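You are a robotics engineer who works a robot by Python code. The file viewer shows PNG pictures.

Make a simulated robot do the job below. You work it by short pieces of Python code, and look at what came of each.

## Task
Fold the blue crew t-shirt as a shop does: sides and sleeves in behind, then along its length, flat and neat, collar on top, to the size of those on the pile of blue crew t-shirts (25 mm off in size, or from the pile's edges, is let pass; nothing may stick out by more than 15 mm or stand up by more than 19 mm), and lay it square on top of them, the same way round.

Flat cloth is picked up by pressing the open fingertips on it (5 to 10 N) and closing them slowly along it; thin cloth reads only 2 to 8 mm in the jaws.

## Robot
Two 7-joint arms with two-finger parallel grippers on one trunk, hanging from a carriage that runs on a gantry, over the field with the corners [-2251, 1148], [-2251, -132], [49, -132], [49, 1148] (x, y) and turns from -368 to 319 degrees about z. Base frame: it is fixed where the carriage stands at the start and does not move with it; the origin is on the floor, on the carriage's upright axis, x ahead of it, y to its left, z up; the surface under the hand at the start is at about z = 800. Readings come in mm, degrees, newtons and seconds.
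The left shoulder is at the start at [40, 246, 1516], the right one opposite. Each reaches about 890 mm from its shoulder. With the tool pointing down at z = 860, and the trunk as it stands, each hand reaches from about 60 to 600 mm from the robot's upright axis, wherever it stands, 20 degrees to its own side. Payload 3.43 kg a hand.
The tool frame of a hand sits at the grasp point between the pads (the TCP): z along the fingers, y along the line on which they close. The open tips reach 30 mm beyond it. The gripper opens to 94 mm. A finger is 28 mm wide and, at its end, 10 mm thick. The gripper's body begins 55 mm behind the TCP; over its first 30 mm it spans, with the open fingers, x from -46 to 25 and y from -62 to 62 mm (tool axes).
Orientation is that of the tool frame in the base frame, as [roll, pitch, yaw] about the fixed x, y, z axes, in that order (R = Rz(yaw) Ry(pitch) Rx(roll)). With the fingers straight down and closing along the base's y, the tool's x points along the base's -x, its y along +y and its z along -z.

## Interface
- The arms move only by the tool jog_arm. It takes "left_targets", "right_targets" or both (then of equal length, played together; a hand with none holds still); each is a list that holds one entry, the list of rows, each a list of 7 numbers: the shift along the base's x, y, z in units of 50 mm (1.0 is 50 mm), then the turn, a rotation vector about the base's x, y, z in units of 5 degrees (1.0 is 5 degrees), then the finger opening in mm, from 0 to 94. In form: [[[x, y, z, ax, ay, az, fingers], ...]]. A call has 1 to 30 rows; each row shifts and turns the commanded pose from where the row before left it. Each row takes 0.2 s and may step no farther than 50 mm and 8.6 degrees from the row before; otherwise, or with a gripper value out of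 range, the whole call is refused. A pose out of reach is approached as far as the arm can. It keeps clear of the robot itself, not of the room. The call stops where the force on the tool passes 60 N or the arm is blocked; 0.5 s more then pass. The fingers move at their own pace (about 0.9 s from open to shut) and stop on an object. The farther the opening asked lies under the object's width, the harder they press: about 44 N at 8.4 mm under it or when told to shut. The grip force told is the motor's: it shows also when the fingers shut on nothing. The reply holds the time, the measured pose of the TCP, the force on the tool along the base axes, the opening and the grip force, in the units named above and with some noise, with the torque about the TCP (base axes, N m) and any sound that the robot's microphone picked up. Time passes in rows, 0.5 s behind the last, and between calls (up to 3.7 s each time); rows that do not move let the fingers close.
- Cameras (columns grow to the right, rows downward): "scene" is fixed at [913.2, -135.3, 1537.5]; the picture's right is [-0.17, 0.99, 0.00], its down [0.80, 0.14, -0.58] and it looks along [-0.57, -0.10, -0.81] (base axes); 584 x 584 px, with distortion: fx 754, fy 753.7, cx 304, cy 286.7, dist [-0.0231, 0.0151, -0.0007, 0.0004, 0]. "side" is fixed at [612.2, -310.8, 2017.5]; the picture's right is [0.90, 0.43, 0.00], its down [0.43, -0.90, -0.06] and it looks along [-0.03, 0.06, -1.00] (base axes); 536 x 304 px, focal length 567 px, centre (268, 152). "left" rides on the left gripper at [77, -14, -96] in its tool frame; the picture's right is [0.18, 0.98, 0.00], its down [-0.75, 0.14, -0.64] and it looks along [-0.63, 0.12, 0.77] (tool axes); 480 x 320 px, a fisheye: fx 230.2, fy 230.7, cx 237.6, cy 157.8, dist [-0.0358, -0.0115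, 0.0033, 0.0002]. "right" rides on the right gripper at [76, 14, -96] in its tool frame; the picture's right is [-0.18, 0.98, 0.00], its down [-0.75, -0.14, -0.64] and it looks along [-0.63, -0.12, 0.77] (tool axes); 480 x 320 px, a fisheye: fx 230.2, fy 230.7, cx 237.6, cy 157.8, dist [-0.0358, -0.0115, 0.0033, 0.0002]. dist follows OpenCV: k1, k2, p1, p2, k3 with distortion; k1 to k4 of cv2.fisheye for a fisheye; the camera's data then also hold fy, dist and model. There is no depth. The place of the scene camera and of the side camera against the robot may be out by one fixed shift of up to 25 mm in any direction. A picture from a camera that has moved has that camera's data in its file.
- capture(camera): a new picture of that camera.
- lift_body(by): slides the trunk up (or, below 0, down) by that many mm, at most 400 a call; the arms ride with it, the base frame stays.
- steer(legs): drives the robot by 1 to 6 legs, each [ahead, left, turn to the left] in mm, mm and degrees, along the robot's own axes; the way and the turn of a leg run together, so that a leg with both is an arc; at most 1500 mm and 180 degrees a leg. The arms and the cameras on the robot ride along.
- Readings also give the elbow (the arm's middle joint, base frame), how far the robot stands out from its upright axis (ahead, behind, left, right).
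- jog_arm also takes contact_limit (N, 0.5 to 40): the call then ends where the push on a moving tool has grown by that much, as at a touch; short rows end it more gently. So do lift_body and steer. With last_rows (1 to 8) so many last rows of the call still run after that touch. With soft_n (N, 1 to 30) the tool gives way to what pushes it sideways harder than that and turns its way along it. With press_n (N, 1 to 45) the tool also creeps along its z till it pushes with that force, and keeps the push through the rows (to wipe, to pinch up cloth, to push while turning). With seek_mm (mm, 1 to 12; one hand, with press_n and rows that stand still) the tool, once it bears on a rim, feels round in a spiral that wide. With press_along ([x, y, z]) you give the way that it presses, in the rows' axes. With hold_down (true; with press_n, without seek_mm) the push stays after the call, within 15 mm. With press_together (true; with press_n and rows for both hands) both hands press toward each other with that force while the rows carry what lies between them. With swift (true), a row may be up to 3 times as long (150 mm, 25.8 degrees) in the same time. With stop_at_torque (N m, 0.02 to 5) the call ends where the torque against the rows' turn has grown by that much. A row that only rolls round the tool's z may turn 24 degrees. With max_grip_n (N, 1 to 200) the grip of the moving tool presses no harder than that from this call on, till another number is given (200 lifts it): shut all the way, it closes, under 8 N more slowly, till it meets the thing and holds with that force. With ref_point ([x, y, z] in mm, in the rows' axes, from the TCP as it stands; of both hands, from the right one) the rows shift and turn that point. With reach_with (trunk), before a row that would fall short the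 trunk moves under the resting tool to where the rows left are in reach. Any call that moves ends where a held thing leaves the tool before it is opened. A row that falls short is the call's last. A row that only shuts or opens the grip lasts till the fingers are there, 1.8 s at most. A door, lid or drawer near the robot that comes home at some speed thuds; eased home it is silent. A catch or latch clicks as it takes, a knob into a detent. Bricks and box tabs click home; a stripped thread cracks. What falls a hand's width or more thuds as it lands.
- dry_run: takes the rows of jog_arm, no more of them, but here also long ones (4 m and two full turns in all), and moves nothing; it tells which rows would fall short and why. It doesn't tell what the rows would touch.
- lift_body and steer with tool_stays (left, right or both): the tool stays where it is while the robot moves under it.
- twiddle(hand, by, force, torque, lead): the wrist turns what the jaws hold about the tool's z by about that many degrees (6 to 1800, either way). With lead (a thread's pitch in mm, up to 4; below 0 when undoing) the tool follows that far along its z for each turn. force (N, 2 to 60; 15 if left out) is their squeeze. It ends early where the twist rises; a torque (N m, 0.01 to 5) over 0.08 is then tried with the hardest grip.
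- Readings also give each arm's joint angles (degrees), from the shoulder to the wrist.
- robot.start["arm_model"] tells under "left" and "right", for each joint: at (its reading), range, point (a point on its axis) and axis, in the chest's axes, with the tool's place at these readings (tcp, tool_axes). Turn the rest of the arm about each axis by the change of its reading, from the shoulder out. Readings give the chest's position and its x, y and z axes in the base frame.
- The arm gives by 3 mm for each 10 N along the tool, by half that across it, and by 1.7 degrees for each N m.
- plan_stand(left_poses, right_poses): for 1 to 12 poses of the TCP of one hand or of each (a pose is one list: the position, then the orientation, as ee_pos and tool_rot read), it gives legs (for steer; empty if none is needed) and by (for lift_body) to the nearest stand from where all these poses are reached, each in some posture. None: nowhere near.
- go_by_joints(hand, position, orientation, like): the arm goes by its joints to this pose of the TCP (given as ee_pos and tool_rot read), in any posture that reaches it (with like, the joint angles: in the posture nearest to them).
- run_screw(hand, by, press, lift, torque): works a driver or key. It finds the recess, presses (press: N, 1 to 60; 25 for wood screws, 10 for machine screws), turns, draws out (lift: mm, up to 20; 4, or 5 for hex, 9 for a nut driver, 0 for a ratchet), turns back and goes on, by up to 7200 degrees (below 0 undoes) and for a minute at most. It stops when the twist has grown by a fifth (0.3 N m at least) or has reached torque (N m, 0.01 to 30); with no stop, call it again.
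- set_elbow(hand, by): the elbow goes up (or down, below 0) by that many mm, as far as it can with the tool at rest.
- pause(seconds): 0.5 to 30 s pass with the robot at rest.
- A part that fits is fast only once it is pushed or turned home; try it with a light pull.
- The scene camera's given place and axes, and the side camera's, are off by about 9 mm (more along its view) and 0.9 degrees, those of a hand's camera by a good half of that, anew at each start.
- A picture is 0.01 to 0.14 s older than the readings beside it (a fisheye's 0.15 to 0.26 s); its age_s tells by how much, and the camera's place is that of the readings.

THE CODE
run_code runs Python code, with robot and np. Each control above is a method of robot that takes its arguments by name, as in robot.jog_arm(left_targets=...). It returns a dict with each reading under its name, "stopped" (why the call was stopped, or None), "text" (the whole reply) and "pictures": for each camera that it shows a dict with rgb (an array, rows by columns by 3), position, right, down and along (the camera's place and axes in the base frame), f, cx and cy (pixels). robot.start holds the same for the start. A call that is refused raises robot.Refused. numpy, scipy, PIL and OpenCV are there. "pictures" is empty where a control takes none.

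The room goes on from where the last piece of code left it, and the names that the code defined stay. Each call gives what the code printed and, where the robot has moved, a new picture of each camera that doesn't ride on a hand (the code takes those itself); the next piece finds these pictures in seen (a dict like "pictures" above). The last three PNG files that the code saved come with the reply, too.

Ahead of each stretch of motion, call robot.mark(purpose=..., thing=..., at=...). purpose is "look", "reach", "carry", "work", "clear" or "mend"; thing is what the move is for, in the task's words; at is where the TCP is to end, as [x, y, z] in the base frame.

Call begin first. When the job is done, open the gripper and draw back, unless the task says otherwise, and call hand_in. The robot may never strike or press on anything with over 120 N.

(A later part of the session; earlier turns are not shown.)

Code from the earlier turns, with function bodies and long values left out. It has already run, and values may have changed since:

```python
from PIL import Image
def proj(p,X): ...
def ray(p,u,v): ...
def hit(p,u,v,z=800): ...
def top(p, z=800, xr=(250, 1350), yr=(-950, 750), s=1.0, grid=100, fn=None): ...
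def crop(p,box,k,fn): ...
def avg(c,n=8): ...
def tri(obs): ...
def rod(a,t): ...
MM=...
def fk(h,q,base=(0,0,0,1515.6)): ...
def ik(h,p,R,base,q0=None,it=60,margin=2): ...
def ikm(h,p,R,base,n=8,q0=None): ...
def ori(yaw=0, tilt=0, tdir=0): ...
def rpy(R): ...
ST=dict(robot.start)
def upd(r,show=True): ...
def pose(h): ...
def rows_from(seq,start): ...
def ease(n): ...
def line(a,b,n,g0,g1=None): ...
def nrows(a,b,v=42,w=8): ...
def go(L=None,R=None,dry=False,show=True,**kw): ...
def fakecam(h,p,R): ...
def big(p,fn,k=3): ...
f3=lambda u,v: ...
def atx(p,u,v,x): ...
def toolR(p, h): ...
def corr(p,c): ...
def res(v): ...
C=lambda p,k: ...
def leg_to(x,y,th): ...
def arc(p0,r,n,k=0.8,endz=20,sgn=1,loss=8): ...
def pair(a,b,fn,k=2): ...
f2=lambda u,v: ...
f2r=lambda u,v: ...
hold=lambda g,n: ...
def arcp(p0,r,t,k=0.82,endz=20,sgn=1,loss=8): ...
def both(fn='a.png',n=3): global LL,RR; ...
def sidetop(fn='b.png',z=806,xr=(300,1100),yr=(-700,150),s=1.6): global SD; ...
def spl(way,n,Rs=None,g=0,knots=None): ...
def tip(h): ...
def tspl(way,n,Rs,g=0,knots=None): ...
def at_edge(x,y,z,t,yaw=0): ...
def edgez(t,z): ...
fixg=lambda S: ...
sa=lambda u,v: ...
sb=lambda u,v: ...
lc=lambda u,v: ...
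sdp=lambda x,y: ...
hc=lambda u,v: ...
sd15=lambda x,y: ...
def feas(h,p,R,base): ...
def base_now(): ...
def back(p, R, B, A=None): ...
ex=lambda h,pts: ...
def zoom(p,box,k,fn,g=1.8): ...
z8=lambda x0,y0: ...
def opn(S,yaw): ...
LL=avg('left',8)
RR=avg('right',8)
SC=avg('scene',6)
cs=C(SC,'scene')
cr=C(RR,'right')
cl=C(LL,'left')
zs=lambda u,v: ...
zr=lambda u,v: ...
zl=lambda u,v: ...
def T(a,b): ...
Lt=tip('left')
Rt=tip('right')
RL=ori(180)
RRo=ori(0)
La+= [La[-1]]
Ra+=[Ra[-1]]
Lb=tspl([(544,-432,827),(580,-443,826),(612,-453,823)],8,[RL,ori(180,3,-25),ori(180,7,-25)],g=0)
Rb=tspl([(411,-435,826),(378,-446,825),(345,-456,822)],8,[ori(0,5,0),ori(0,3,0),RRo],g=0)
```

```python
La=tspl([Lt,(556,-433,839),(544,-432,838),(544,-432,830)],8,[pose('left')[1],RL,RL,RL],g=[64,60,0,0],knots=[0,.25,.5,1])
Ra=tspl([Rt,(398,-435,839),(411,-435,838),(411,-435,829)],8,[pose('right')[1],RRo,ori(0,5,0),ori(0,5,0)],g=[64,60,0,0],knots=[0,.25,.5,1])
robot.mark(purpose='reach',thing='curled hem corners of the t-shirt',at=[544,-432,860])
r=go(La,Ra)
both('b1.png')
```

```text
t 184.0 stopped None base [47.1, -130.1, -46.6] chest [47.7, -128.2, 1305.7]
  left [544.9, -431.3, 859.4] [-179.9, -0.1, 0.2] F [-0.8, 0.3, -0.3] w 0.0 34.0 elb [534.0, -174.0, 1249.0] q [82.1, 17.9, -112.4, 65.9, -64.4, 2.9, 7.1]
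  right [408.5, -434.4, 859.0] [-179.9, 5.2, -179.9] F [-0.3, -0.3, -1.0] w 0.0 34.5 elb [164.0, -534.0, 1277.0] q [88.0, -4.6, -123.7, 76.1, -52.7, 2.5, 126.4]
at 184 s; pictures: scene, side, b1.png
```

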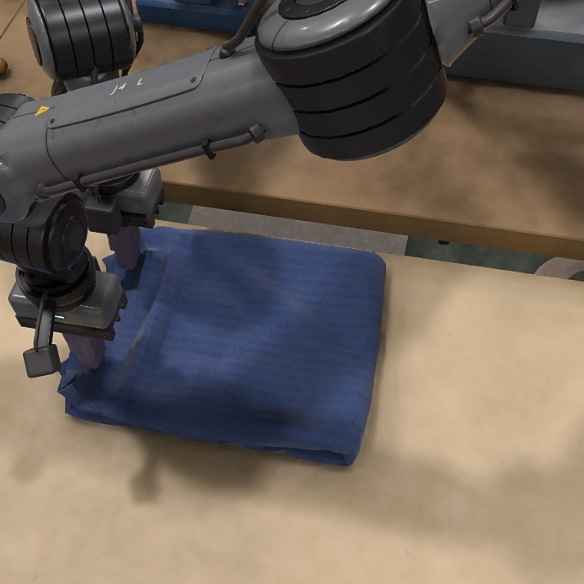

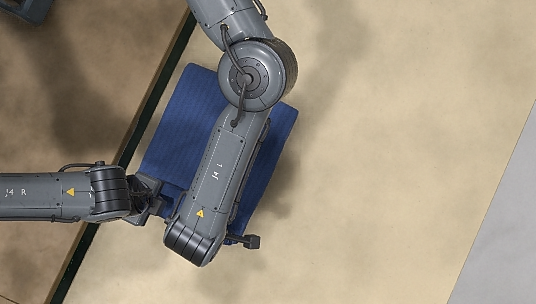

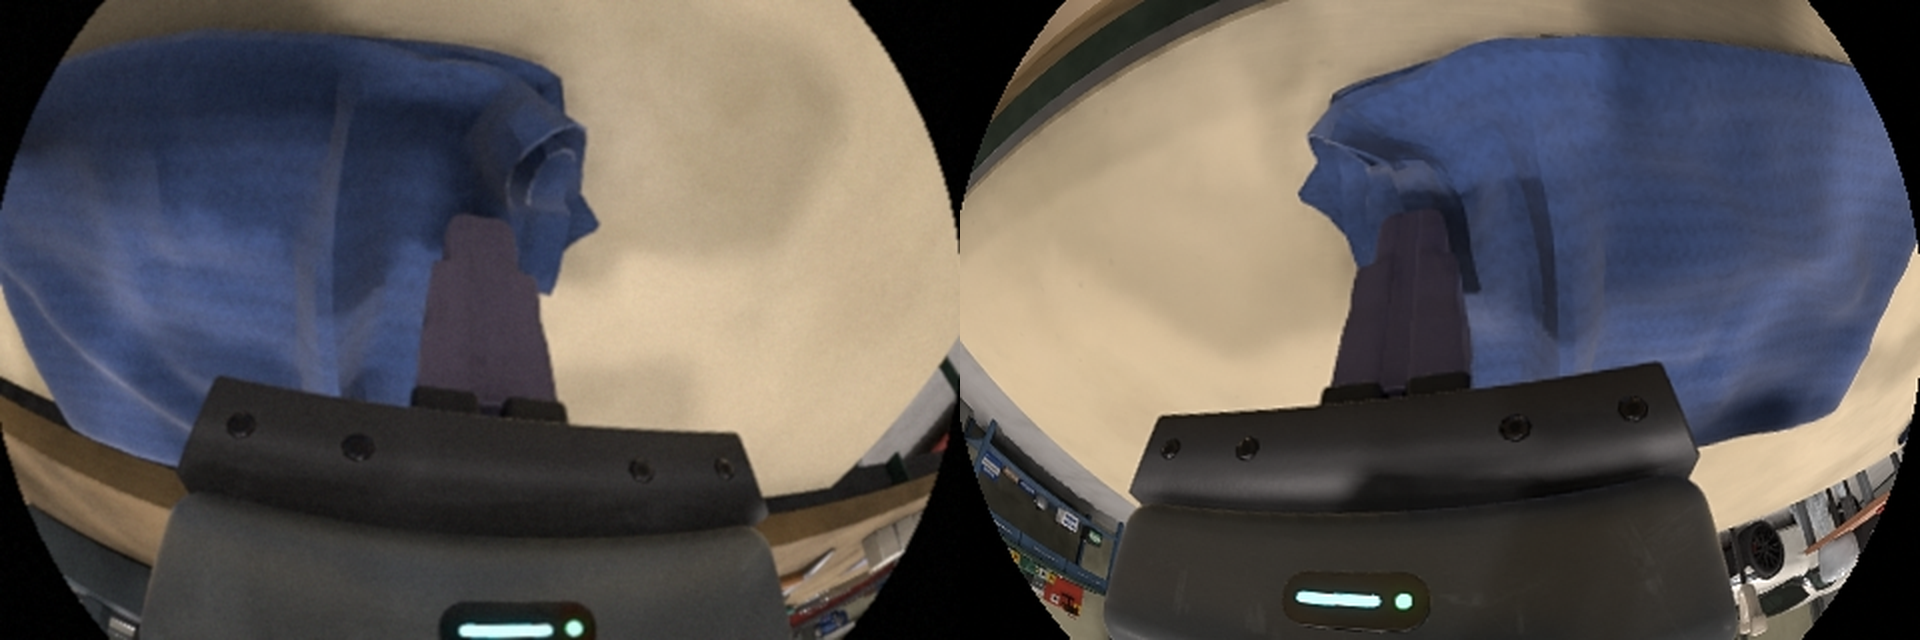

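```python
L0,R0=LL,RR
LL=avg('left',10); RR=avg('right',10)
zoom(LL,(200,10,320,160),7,'zl.png',g=2.6)
zoom(RR,(160,10,280,160),7,'zr.png',g=2.4)
SC2=avg('scene',8); zoom(SC2,(40,210,220,440),5,'zs.png',g=2.2)
```

```text
at 184 s; pictures: zl.png, zr.png, zs.png
```

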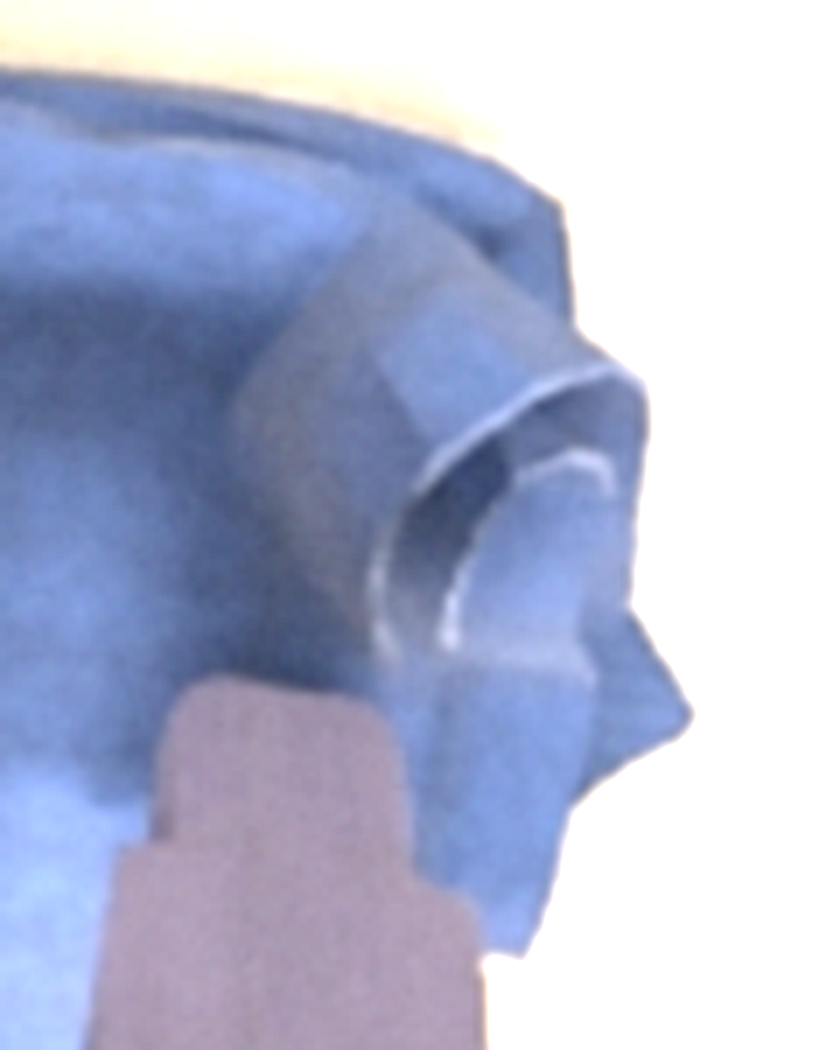

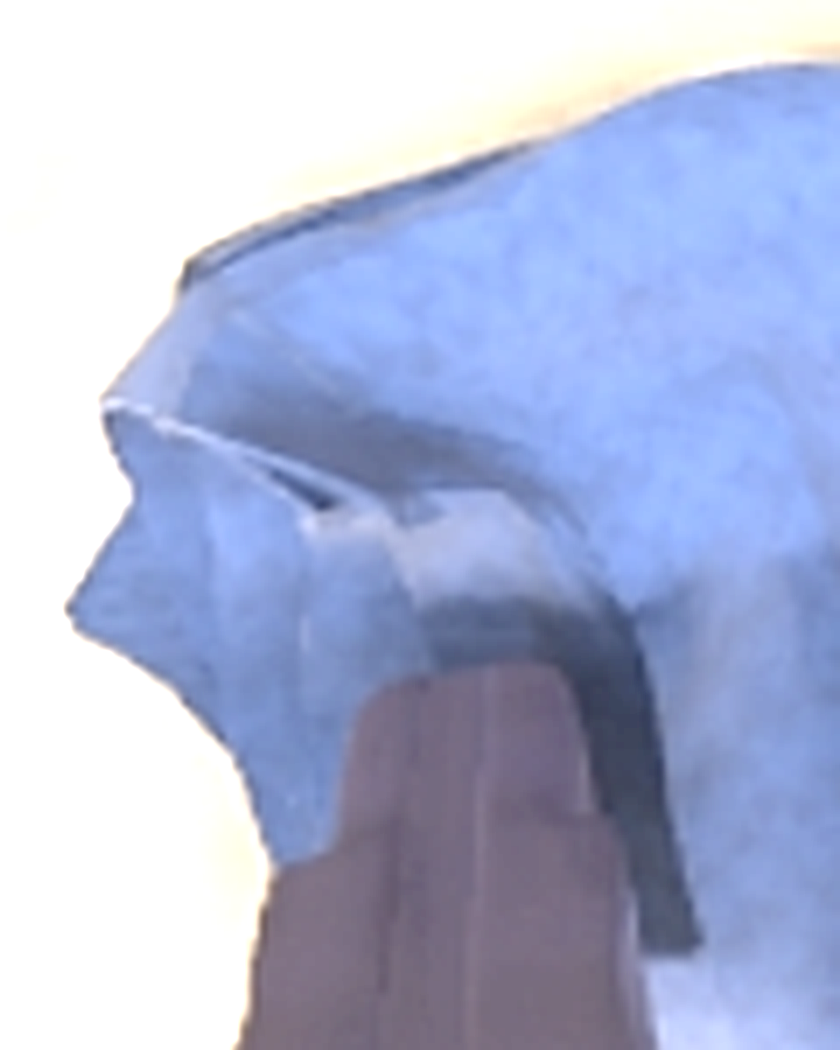

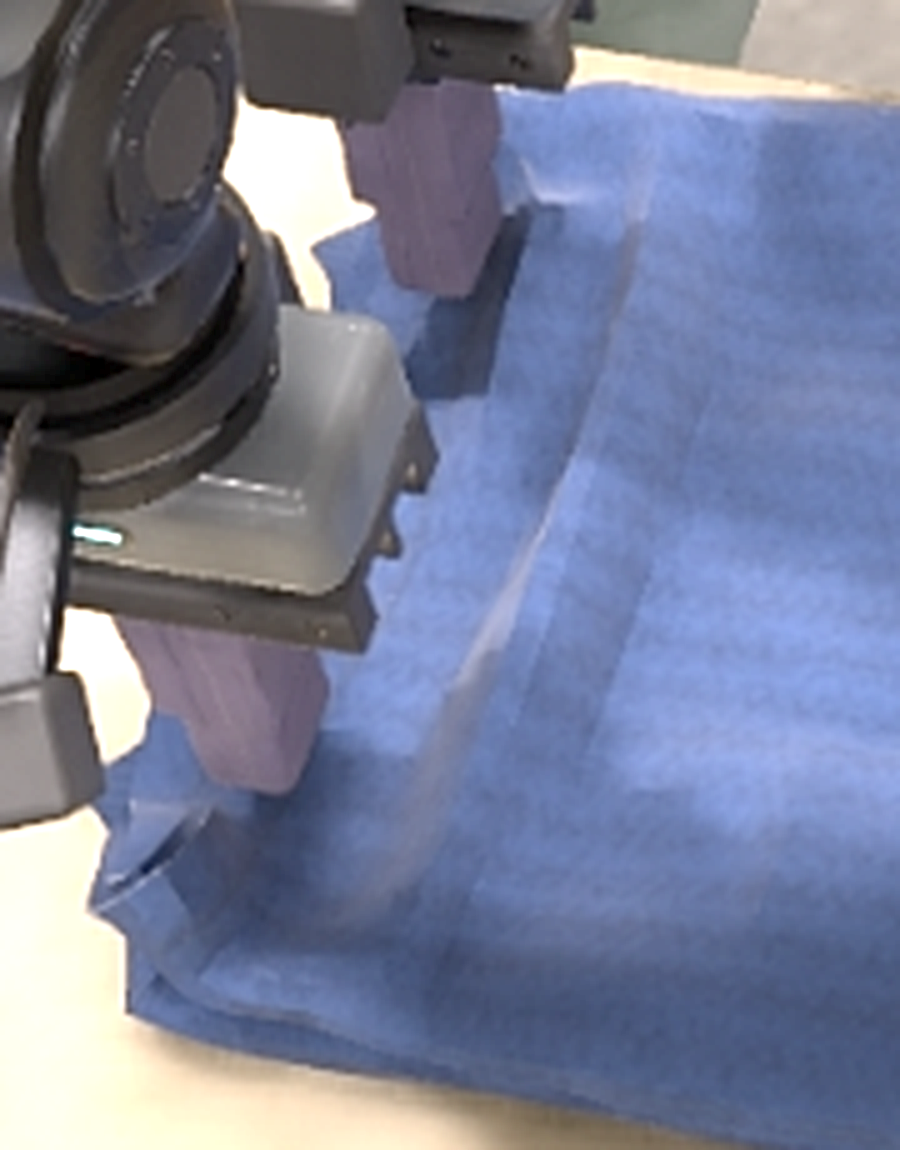

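```python
Lb=tspl([tip('left'),(560,-433,825),(585,-438,823),(612,-441,820)],9,[pose('left')[1],RL,ori(180,3,-25),ori(180,6,-25)],g=0,knots=[0,.25,.6,1])
Rb=tspl([tip('right'),(396,-436,825),(370,-440,823),(342,-442,820)],9,[pose('right')[1],ori(0,4,0),ori(0,2,0),RRo],g=0,knots=[0,.25,.6,1])
robot.mark(purpose='work',thing='smooth the hem corners of the t-shirt',at=[610,-440,850])
r=go(Lb,Rb)
both('b1.png')
SC2=avg('scene',6); zoom(SC2,(40,210,220,440),5,'zs.png',g=2.2)
```

```text
t 186.2 stopped None base [47.0, -130.1, -46.6] chest [47.6, -128.3, 1306.2]
  left [608.8, -440.2, 850.4] [177.7, -5.3, 0.1] F [-0.7, 1.0, -0.6] w 0.0 34.3 elb [529.0, -179.0, 1243.0] q [81.4, 16.5, -115.4, 55.5, -59.8, 3.0, -0.1]
  right [342.0, -442.9, 850.1] [-179.9, 0.0, -179.9] F [0.0, 1.3, -0.8] w 0.0 34.2 elb [141.0, -561.0, 1282.0] q [88.9, 1.3, -125.4, 86.5, -54.6, 0.9, 129.0]
at 187 s; pictures: scene, side, b1.png, zs.png
```

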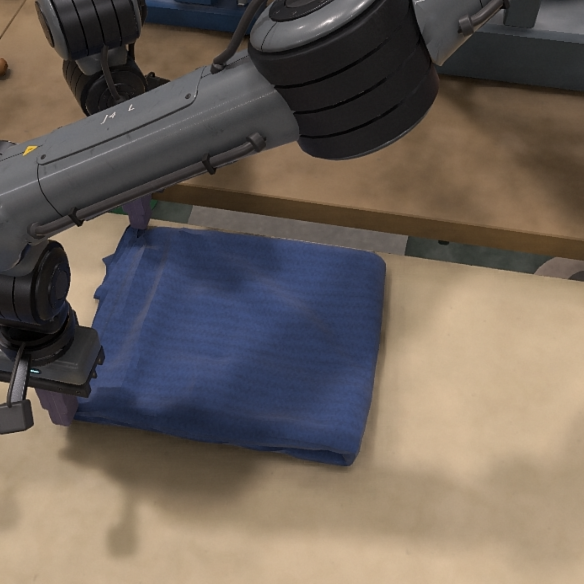

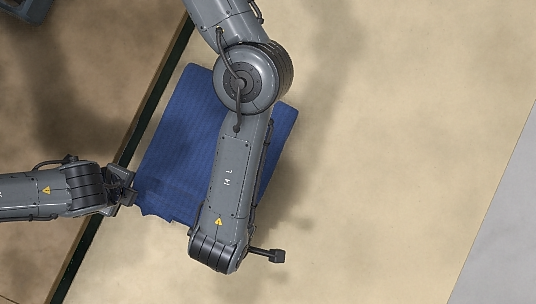

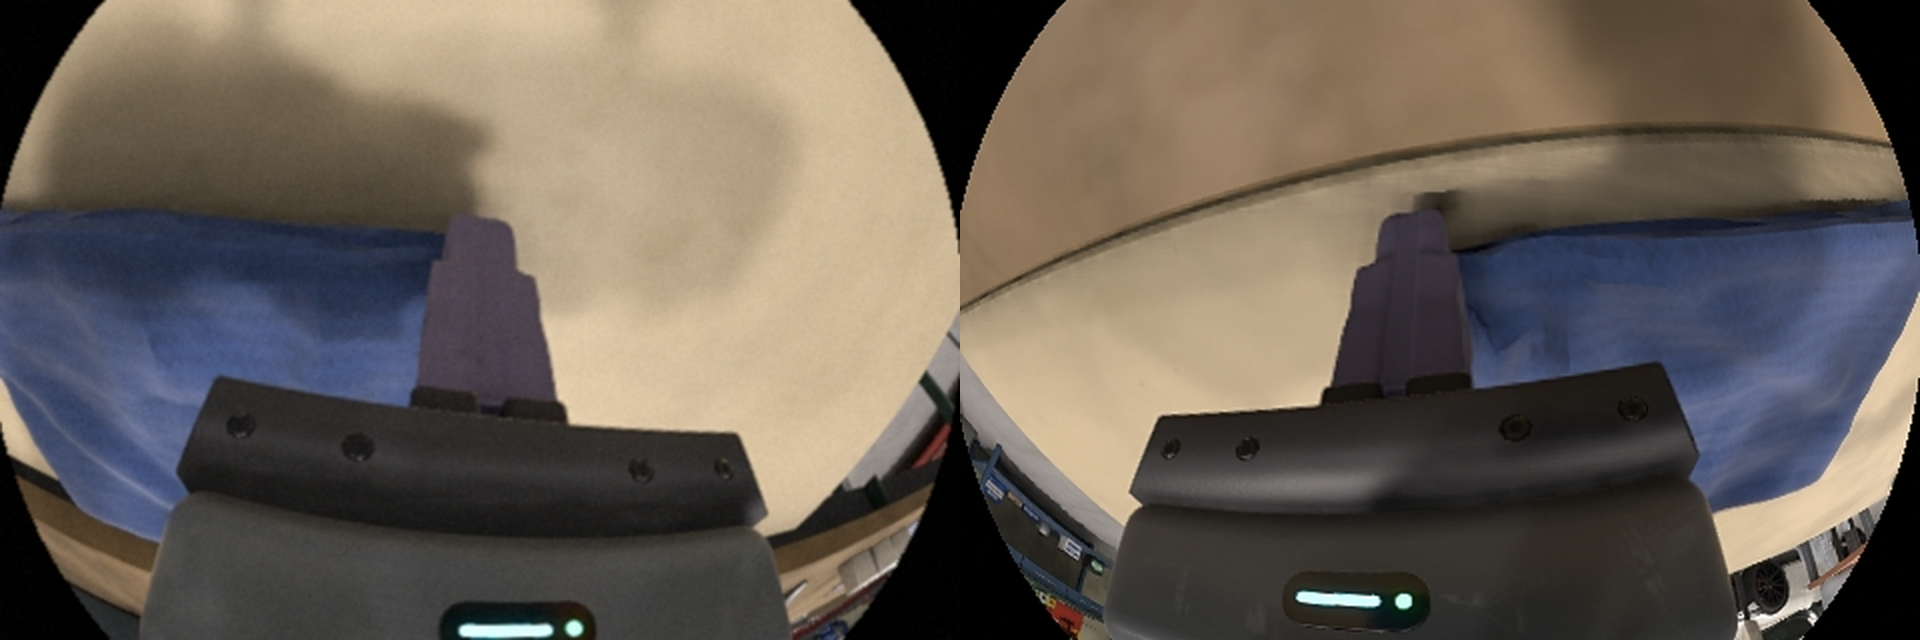

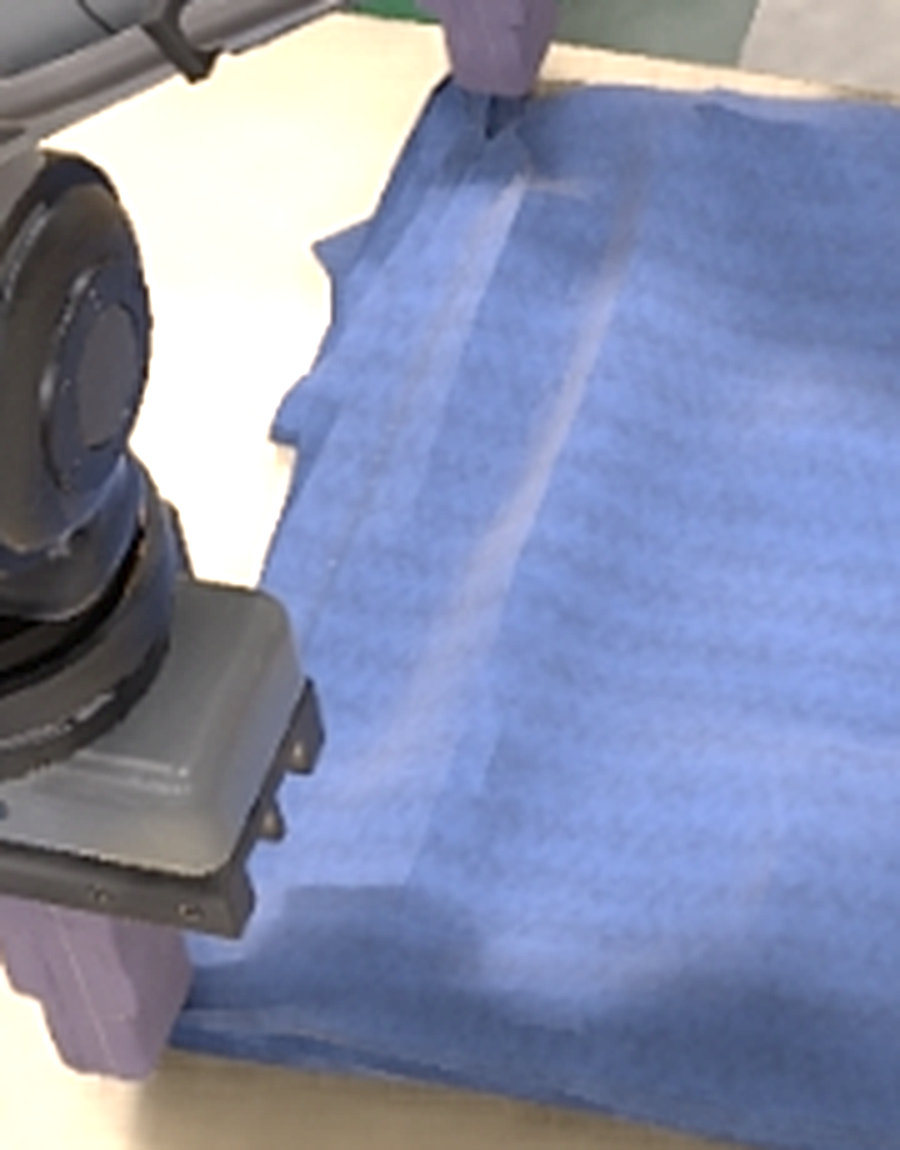

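```python
print({h:MM[h]['rg'].round().tolist() for h in MM}); print([k for k in ST])
O=np.array([593,383.]); AX=np.array([np.cos(np.radians(16.5)),np.sin(np.radians(16.5))]); LAT=np.array([-AX[1],AX[0]])
def PP(a,l,z): q=O+a*AX+l*LAT; return np.array([q[0],q[1],z])
def AL(p): d=np.array(p[:2])-O; return np.array([d@AX,d@LAT,p[2]])
YL,YR=286.5,106.5
def lay(a,z,t,ll=112,lr=-98):
    Rl=ori(YL,t,16.5); Rr=ori(YR,t,16.5)
    return (PP(a,ll,z)-30*Rl[:,2],Rl),(PP(a,lr,z)-30*Rr[:,2],Rr)
qk={h:[k for k in ST if k.startswith(h) and 'joint' in k][0] for h in ('left','right')}
for B in [(48,400,7,1306),(48,340,10,1306),(48,280,14,1306),(48,460,3,1306)]:
  print(B)
  for a,z,t in [(365,1130,75),(350,1130,65),(350,1130,55),(220,1000,60),(85,872,60),(85,872,30),(20,865,10)]:
    l,r_=lay(a,z,t); o=[]
    for h,(p,R) in (('left',l),('right',r_)):
        q,e,el=ikm(h,p,R,B,n=4,q0=np.array(ST[qk[h]],float))[0]
        o.append(f"{h[0]} e{e:.0f} q{np.round(q).astype(int).tolist()} elz{el[2]:.0f}")
    print('  ',a,z,t,*o)
```

```text
{'left': [[-66.0, 170.0], [-23.0, 147.0], [-147.0, 147.0], [2.0, 144.0], [-84.0, 84.0], [-115.0, 115.0], [-172.0, 172.0]], 'right': [[-66.0, 170.0], [-23.0, 147.0], [-147.0, 147.0], [2.0, 144.0], [-84.0, 84.0], [-115.0, 115.0], [-172.0, 172.0]]}
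['stopped', 'text', 'time', 'left_ee_pos', 'left_tool_rot', 'left_contact_force', 'left_wrist_torque', 'left_grip_width', 'left_grip_force', 'left_joint angles', 'left_elbow', 'right_ee_pos', 'right_tool_rot', 'right_contact_force', 'right_wrist_torque', 'right_grip_width', 'right_grip_force', 'right_joint angles', 'right_elbow', 'trunk travel left (down, up)', 'robot x, y, heading', 'stands out', 'chest position', 'chest axes', 'pictures', 'arm_model', "left joints allow a turn about the tool's z of", "right joints allow a turn about the tool's z of", 'left hand out of reach, approached as far as the arm can', 'left_mean force', 'right_mean force']
(48, 400, 7, 1306)
   365 1130 75 l e0 q[87, 4, -105, 43, -18, -44, 28] elz1281 r e0 q[96, 3, -145, 38, -2, -13, 54] elz1316
   350 1130 65 l e0 q[91, 3, -101, 43, -34, -38, 35] elz1303 r e0 q[101, 4, -145, 42, -10, -5, 57] elz1348
   350 1130 55 l e0 q[94, -5, -105, 25, -45, -21, 38] elz1319 r e0 q[99, -1, -145, 29, -18, 13, 55] elz1334
   220 1000 60 l e0 q[82, 14, -101, 73, -40, -58, 49] elz1250 r e0 q[103, 17, -144, 78, -7, -29, 52] elz1355
   85 872 60 l e0 q[69, 14, -111, 86, -27, -76, 50] elz1175 r e0 q[87, 29, -144, 93, 15, -48, 29] elz1266
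   85 872 30 l e0 q[77, 10, -102, 75, -63, -37, 71] elz1225 r e0 q[101, 18, -145, 86, -24, -13, 60] elz1342
   20 865 10 l e0 q[87, 7, -113, 76, -64, -8, 80] elz1273 r e0 q[103, 16, -145, 85, -35, 8, 62] elz1356
(48, 340, 10, 1306)
   365 1130 75 l e0 q[86, 5, -104, 41, -14, -38, 24] elz1277 r e0 q[95, 0, -145, 35, -6, -14, 57] elz1310
   350 1130 65 l e0 q[91, 5, -104, 41, -31, -32, 33] elz1305 r e0 q[100, 0, -145, 38, -14, -5, 60] elz1341
   350 1130 55 l e0 q[93, -6, -109, 20, -41, -14, 35] elz1315 r e0 q[96, -6, -145, 20, -22, 15, 56] elz1314
   220 1000 60 l e0 q[82, 18, -103, 75, -33, -54, 42] elz1253 r e0 q[103, 13, -144, 77, -13, -30, 59] elz1357
   85 872 60 l e0 q[72, 19, -115, 89, -15, -71, 41] elz1189 r e0 q[89, 22, -145, 92, 6, -53, 42] elz1275
   85 872 30 l e0 q[80, 14, -107, 78, -58, -33, 67] elz1242 r e0 q[101, 13, -145, 84, -27, -13, 67] elz1343
   20 865 10 l e0 q[89, 10, -117, 78, -61, -5, 75] elz1285 r e0 q[102, 13, -143, 84, -37, 7, 67] elz1352
(48, 280, 14, 1306)
   365 1130 75 l e0 q[85, 1, -106, 30, -12, -28, 22] elz1271 r e0 q[93, -2, -144, 30, -11, -14, 58] elz1299
   350 1130 65 l e0 q[91, 1, -107, 31, -27, -22, 30] elz1300 r e0 q[98, -2, -144, 34, -18, -5, 61] elz1330
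   350 1130 55 l e0 q[85, -8, -52, 9, -21, -34, -27] elz1294 r e0 q[81, -13, 10, 10, 16, -33, -104] elz1286
   220 1000 60 l e0 q[82, 19, -104, 72, -26, -48, 34] elz1253 r e0 q[103, 9, -145, 74, -18, -31, 67] elz1357
   85 872 60 l e0 q[73, 23, -118, 89, -4, -65, 31] elz1195 r e0 q[90, 16, -145, 91, -7, -56, 57] elz1282
   85 872 30 l e0 q[83, 16, -112, 77, -52, -28, 61] elz1255 r e0 q[100, 9, -145, 82, -29, -12, 74] elz1342
   20 865 10 l e0 q[90, 12, -120, 76, -57, -2, 69] elz1293 r e0 q[101, 10, -141, 82, -39, 8, 72] elz1347
(48, 460, 3, 1306)
   365 1130 75 l e0 q[88, 3, -105, 44, -23, -49, 34] elz1285 r e0 q[94, 4, -144, 35, 2, -9, 51] elz1306
   350 1130 65 l e0 q[91, 2, -101, 43, -39, -42, 40] elz1306 r e0 q[100, 4, -145, 40, -6, -1, 54] elz1340
   350 1130 55 l e0 q[93, -5, -101, 27, -48, -28, 40] elz1319 r e0 q[97, -1, -145, 24, -15, 17, 52] elz1323
   220 1000 60 l e0 q[81, 10, -99, 71, -48, -61, 57] elz1247 r e0 q[102, 19, -145, 77, -2, -24, 47] elz1350
   85 872 60 l e0 q[66, 10, -105, 81, -39, -80, 59] elz1158 r e0 q[86, 32, -143, 91, 19, -40, 22] elz1262
   85 872 30 l e0 q[75, 7, -99, 72, -68, -40, 75] elz1214 r e0 q[100, 21, -144, 85, -21, -10, 52] elz1338
   20 865 10 l e0 q[84, 4, -110, 73, -68, -10, 84] elz1262 r e0 q[103, 18, -145, 84, -34, 9, 55] elz1354
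at 187 s; pictures: none, as the robot has not moved
```

```python
GL=ori(180,8,90); GR=ori(0,8,90)
La=tspl([tip('left'),(610,-440,842),(595,-434,852),(584,-430,850)],7,[pose('left')[1],ori(180,4,0),ori(180,6,80),GL],g=[0,10,76,76],knots=[0,.3,.6,1])
Ra=tspl([tip('right'),(344,-441,842),(361,-434,852),(374,-430,850)],7,[pose('right')[1],ori(0,2,90),ori(0,6,90),GR],g=[0,10,76,76],knots=[0,.3,.6,1])
robot.mark(purpose='reach',thing='collar end of the folded t-shirt',at=[584,-434,842])
r=go(La,Ra)
both('b1.png')
SC2=avg('scene',6); zoom(SC2,(30,200,220,440),5,'zs.png',g=2.2)
```

```text
t 189.1 stopped None base [47.0, -130.1, -46.6] chest [47.7, -128.2, 1306.7]
  left [583.9, -434.1, 879.4] [-172.2, 0.0, 0.1] F [-1.4, 1.5, 0.7] w 76.0 0.0 elb [501.0, -216.0, 1253.0] q [83.3, 8.7, -116.9, 46.1, -72.7, 13.5, -3.0]
  right [373.7, -433.4, 879.4] [172.0, -0.1, 179.9] F [-1.1, 0.2, -0.9] w 75.6 0.0 elb [143.0, -560.0, 1291.0] q [90.2, 1.2, -122.1, 81.3, -53.7, 11.4, 125.4]
at 189 s; pictures: scene, side, b1.png, zs.png
```

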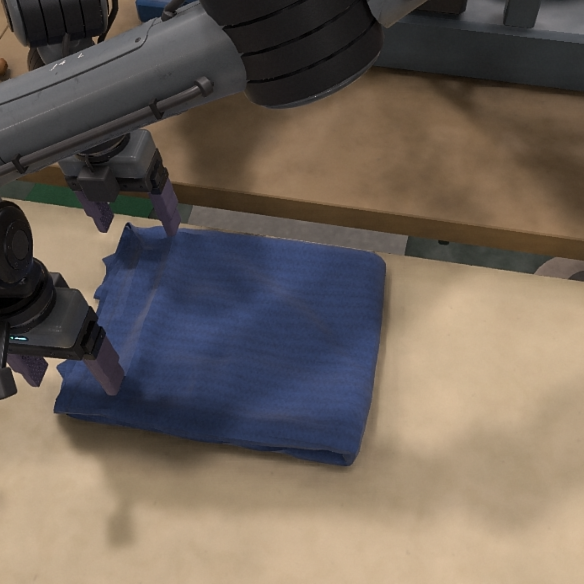

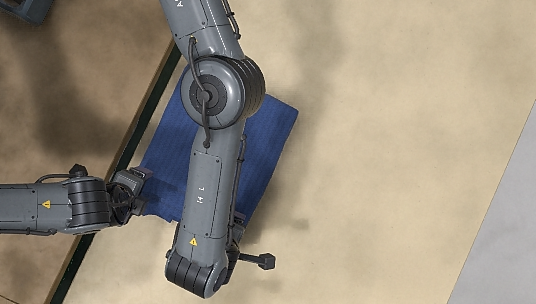

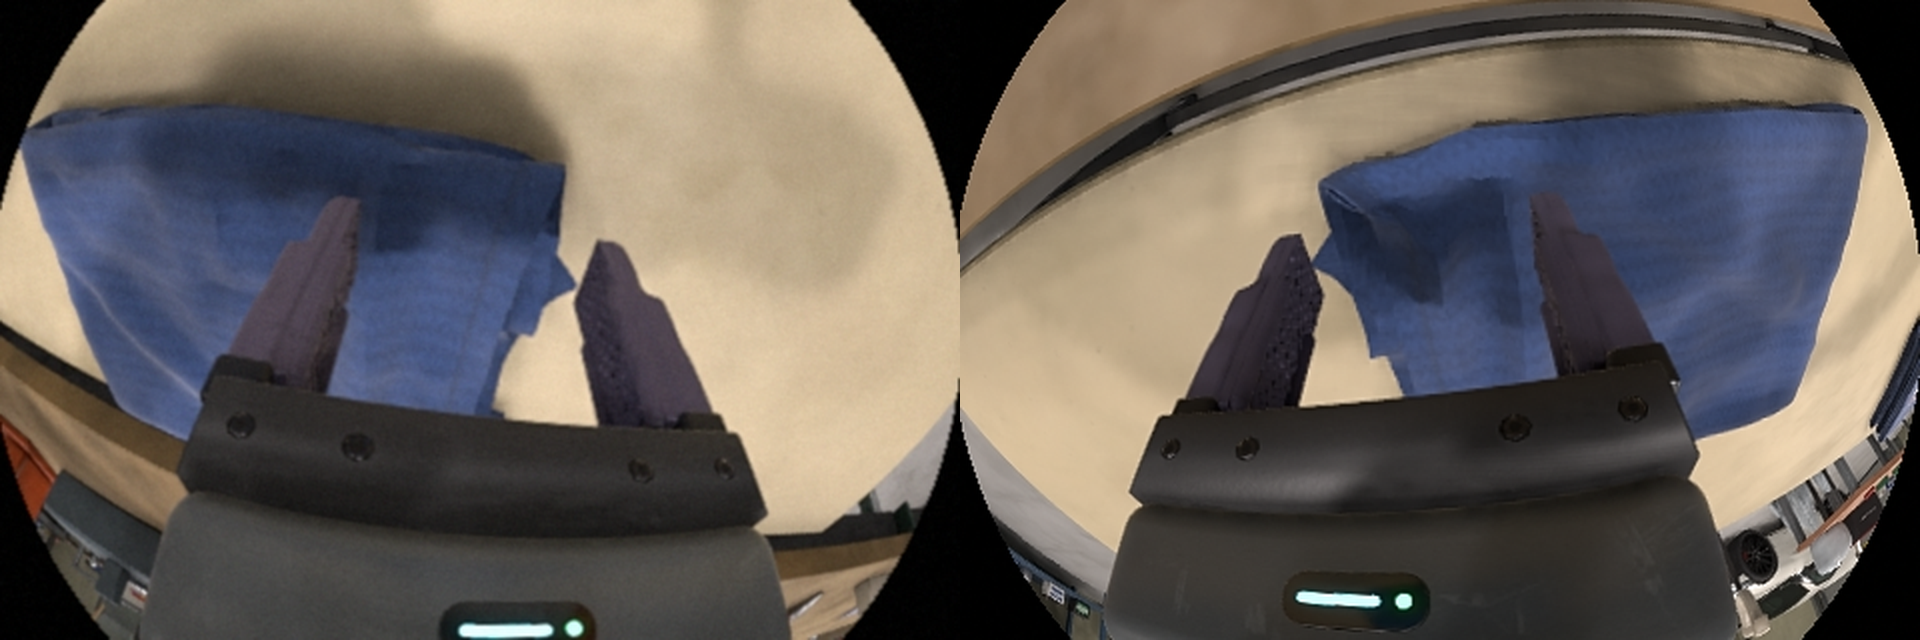

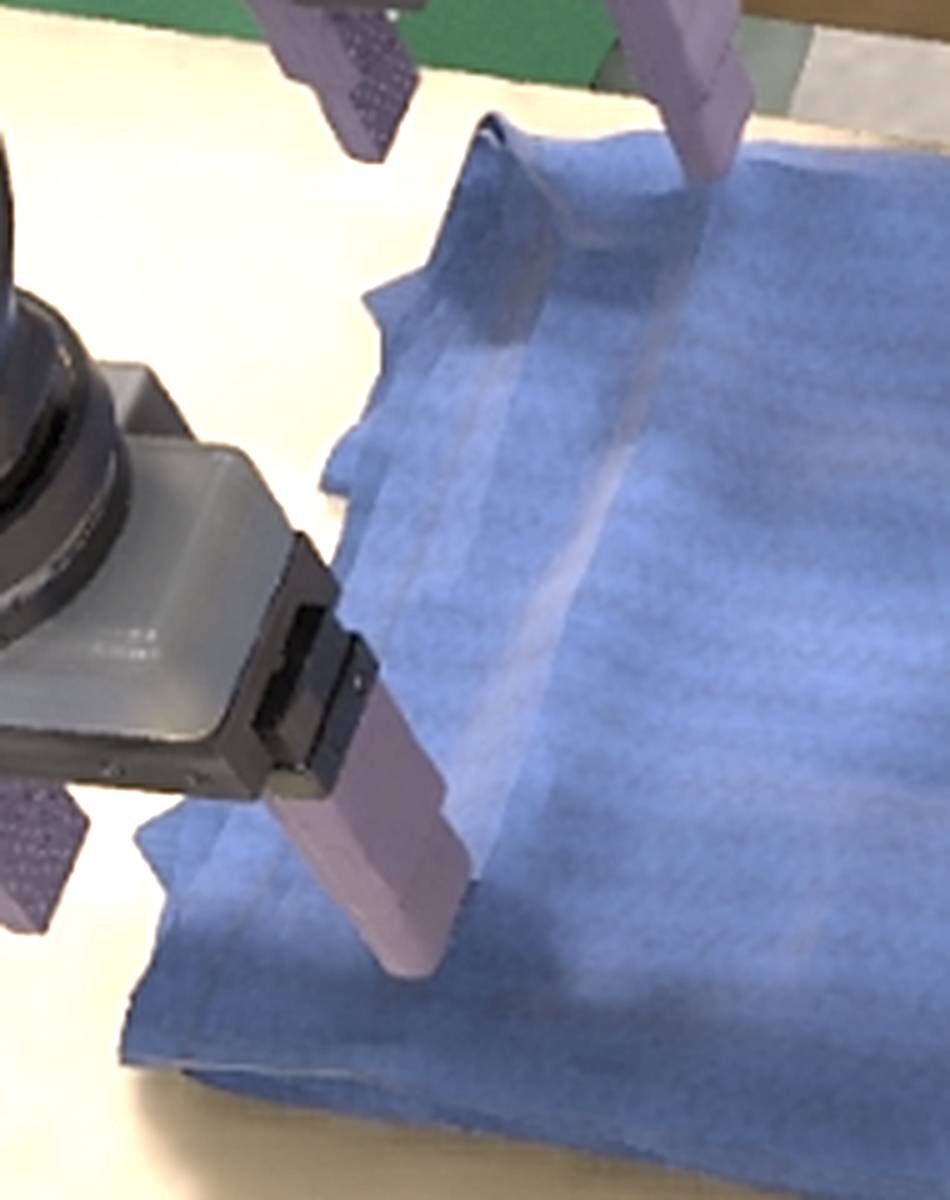

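```python
LL=avg('left',8); RR=avg('right',8); cl=C(LL,'left'); cr=C(RR,'right'); cs=C(SC2,'scene')
zs=lambda u,v:(30+u/5,200+v/5)
print('far hem corner',T((cs,zs(120,1062)),(cl,(565/2,165/2))))
print('far neck',T((cs,zs(134,838)),(cl,(575/2,288/2))))
print('near neck',T((cs,zs(362,298)),(cr,((1314-960)/2,268/2))))
print('near apex',T((cs,zs(490,115)),(cr,((1319-960)/2,185/2))))
a=top(cl,z=814,xr=(480,640),yr=(-500,-350),s=5,grid=25); b=top(cr,z=812,xr=(320,480),yr=(-500,-350),s=5,grid=25)
im=Image.new('RGB',(a.width*2,a.height)); im.paste(a,(0,0)); im.paste(b,(a.width,0))
Image.fromarray(np.clip(np.array(im)*1.5,0,255).astype(np.uint8)).save('t.png')
```

```text
far hem corner (array([ 611.1, -453.9,  821.4]), np.float64(0.8))
far neck (array([ 555.7, -474.9,  813. ]), np.float64(1.3))
near neck (array([ 398.1, -479.1,  803.4]), np.float64(0.1))
near apex (array([ 351.9, -459. ,  823.8]), np.float64(2.6))
at 189 s; pictures: t.png
```

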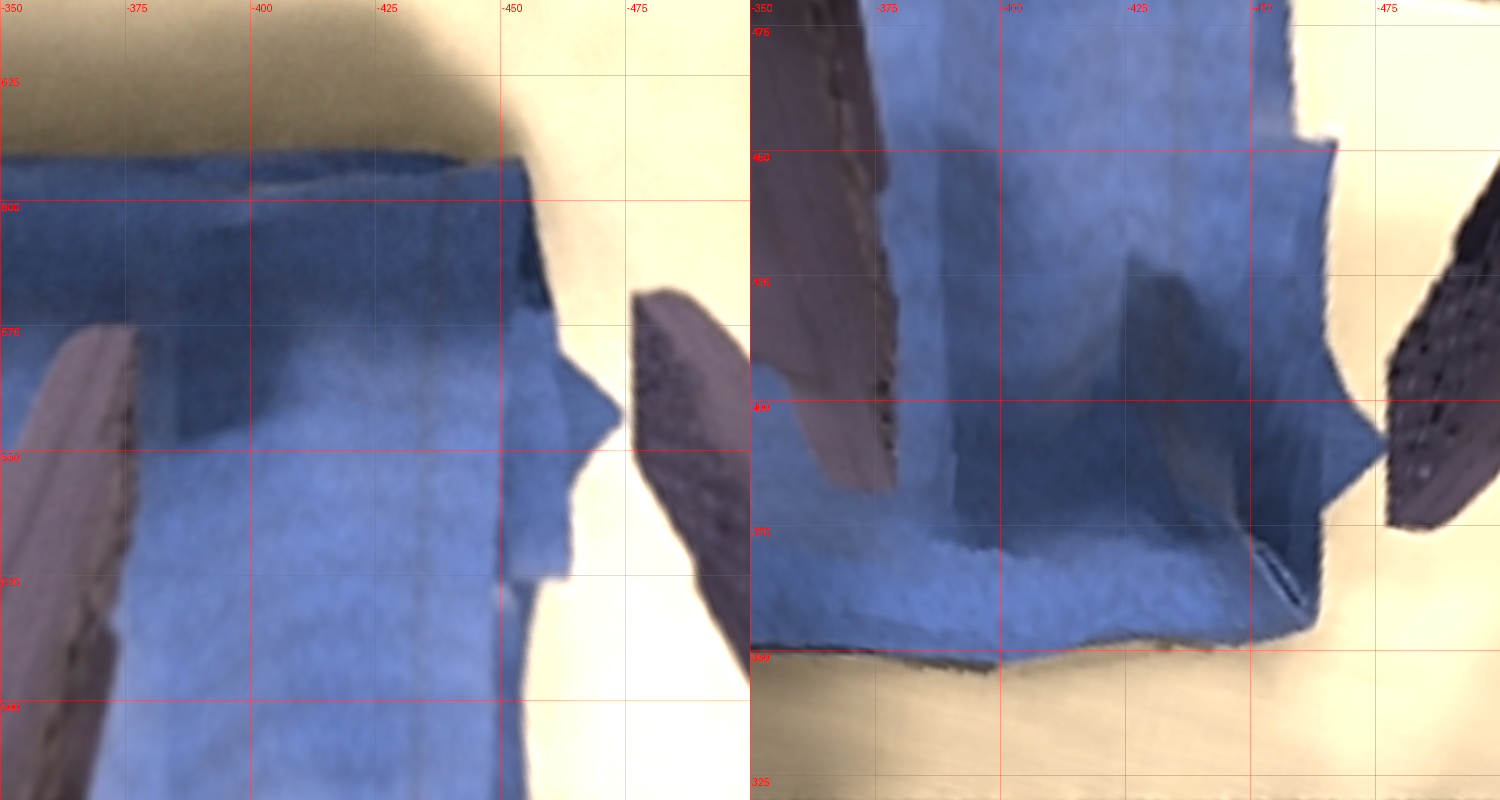

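```python
La=tspl([tip('left'),(585,-429,830),(585,-429,809)],6,[pose('left')[1],GL,GL],g=76)
Ra=tspl([tip('right'),(371,-431,830),(371,-431,809)],6,[pose('right')[1],GR,GR],g=76)
go(La,Ra,dry=True)
def closing(x,yaw,yin,zin,w0=76,w1=22,t0=8,t1=14,n=13):
    out=[]
    for w in np.linspace(w0,w1,n+1)[1:]:
        t=min(t1,np.degrees(np.arcsin(np.sin(np.radians(t0))*(w0+10)/(w+10))))
        R=ori(yaw,t,90); e=np.array([0,np.cos(np.radians(t)),np.sin(np.radians(t))])
        out.append((np.array([x,yin,zin])-e*w/2-30*R[:,2],R,w))
    return out
r=go(La+closing(585,180,-391.4,812),Ra+closing(371,0,-393.4,812),dry=True)
if 'every row' in r['text']:
    robot.mark(purpose='reach',thing='collar end of the folded t-shirt',at=[585,-433,837])
    r=go(La,Ra)
    r=upd(robot.jog_arm(left_targets=hold(76,4),right_targets=hold(76,4),press_n=7,press_along=[0,0,-1]))
    print(tip('left'),tip('right'),ST['left_wrist_torque'],ST['right_wrist_torque'])
    both('b1.png')
```

```text
every row is in reach
every row is in reach
t 190.7 stopped None base [47.0, -130.1, -46.6] chest [47.7, -128.2, 1306.7]
  left [584.6, -433.2, 839.0] [-172.2, 0.0, 0.0] F [-1.1, 0.6, 2.1] w 76.0 0.2 elb [482.0, -227.0, 1224.0] q [78.5, 5.0, -119.5, 37.8, -69.4, 15.1, -5.5]
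  right [371.4, -435.6, 839.1] [171.9, -0.1, 179.9] F [-0.2, 0.6, -1.1] w 75.6 0.0 elb [145.0, -553.0, 1262.0] q [85.4, 0.0, -124.0, 76.6, -51.5, 9.8, 122.7]
t 191.7 stopped None base [47.0, -130.0, -46.6] chest [47.5, -128.1, 1306.8]
  left [584.9, -433.3, 836.5] [-172.3, 0.0, 0.0] F [-3.2, 2.2, 7.4] w 76.0 0.0 elb [481.0, -228.0, 1222.0] q [78.2, 4.7, -119.7, 37.0, -69.1, 15.4, -5.9]
  right [371.6, -435.3, 836.1] [172.4, -0.1, 179.9] F [-2.4, 2.6, 6.2] w 75.6 0.1 elb [146.0, -551.0, 1260.0] q [85.1, -0.4, -124.2, 76.1, -51.6, 9.4, 122.7]
[ 584.9  -429.28  806.77] [ 371.56 -431.33  806.36] [-0.05, -0.17, 0.06] [-0.4, -0.08, 0.25]
at 192 s; pictures: scene, side, b1.png
```

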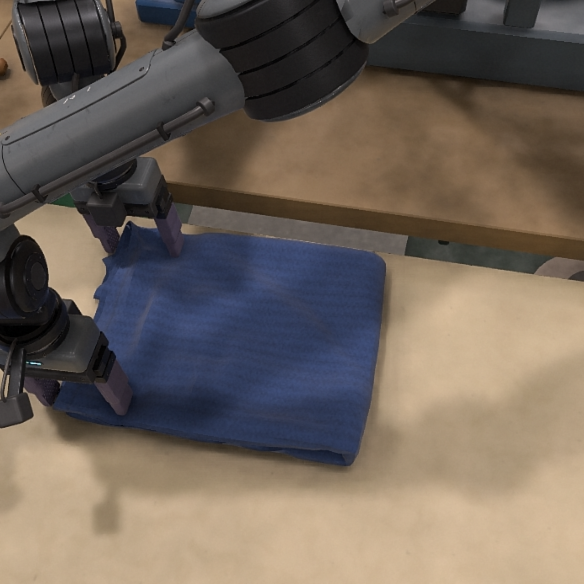

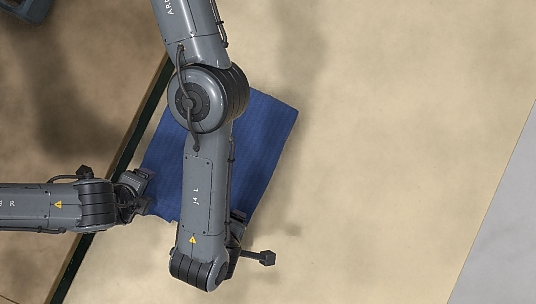

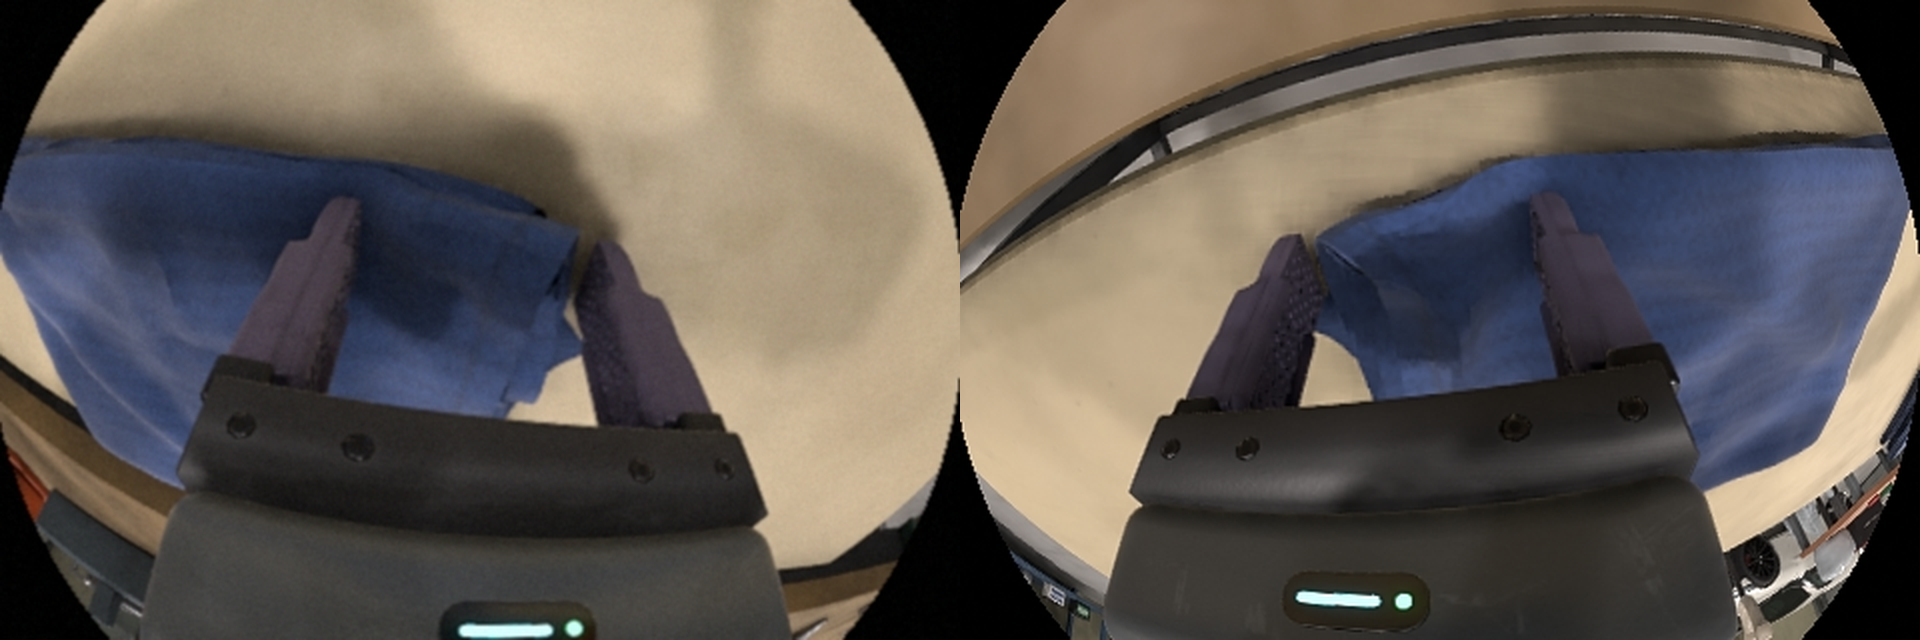

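```python
def inner(h,w):
    p,R=pose(h); e=R[:,1]*np.sign(R[1,1]); return p+30*R[:,2]+e*w/2
il=inner('left',76); ir=inner('right',75.6); print(il,ir)
CL=closing(il[0],180,il[1],il[2],t0=7.7,n=13); CR=closing(ir[0],0,ir[1],ir[2]-1.5,t0=6.6,t1=13,n=13)
robot.mark(purpose='reach',thing='collar end of the folded t-shirt',at=[585,-408,839])
r=go(CL[:7],CR[:7],press_n=7,press_along=[0,0,-1])
print(inner('left',ST['left_grip_width']),inner('right',ST['right_grip_width']),ST['left_wrist_torque'],ST['right_wrist_torque'])
both('b1.png')
SC2=avg('scene',6); zoom(SC2,(30,200,220,440),5,'zs.png',g=2.2)
```

```text
[ 584.9  -391.62  811.86] [ 371.63 -393.86  811.36]
t 193.6 stopped None base [47.0, -130.1, -46.6] chest [48.0, -129.9, 1306.7]
  left [585.6, -426.1, 836.5] [-168.6, -0.2, 0.0] F [-1.9, -4.8, 7.4] w 46.8 1.4 elb [465.0, -240.0, 1215.0] q [77.3, 1.2, -123.1, 31.4, -72.2, 18.7, -7.9]
  right [372.3, -427.4, 835.3] [170.1, -0.1, -179.9] F [-1.8, -3.4, 7.2] w 46.4 0.9 elb [145.0, -552.0, 1255.0] q [84.1, -0.1, -123.2, 75.9, -51.2, 10.4, 122.0]
[ 585.69 -397.23  811.72] [ 372.21 -399.39  809.74] [-0.2, -0.29, -0.05] [-0.35, -0.03, 0.05]
at 194 s; pictures: scene, side, b1.png, zs.png
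```

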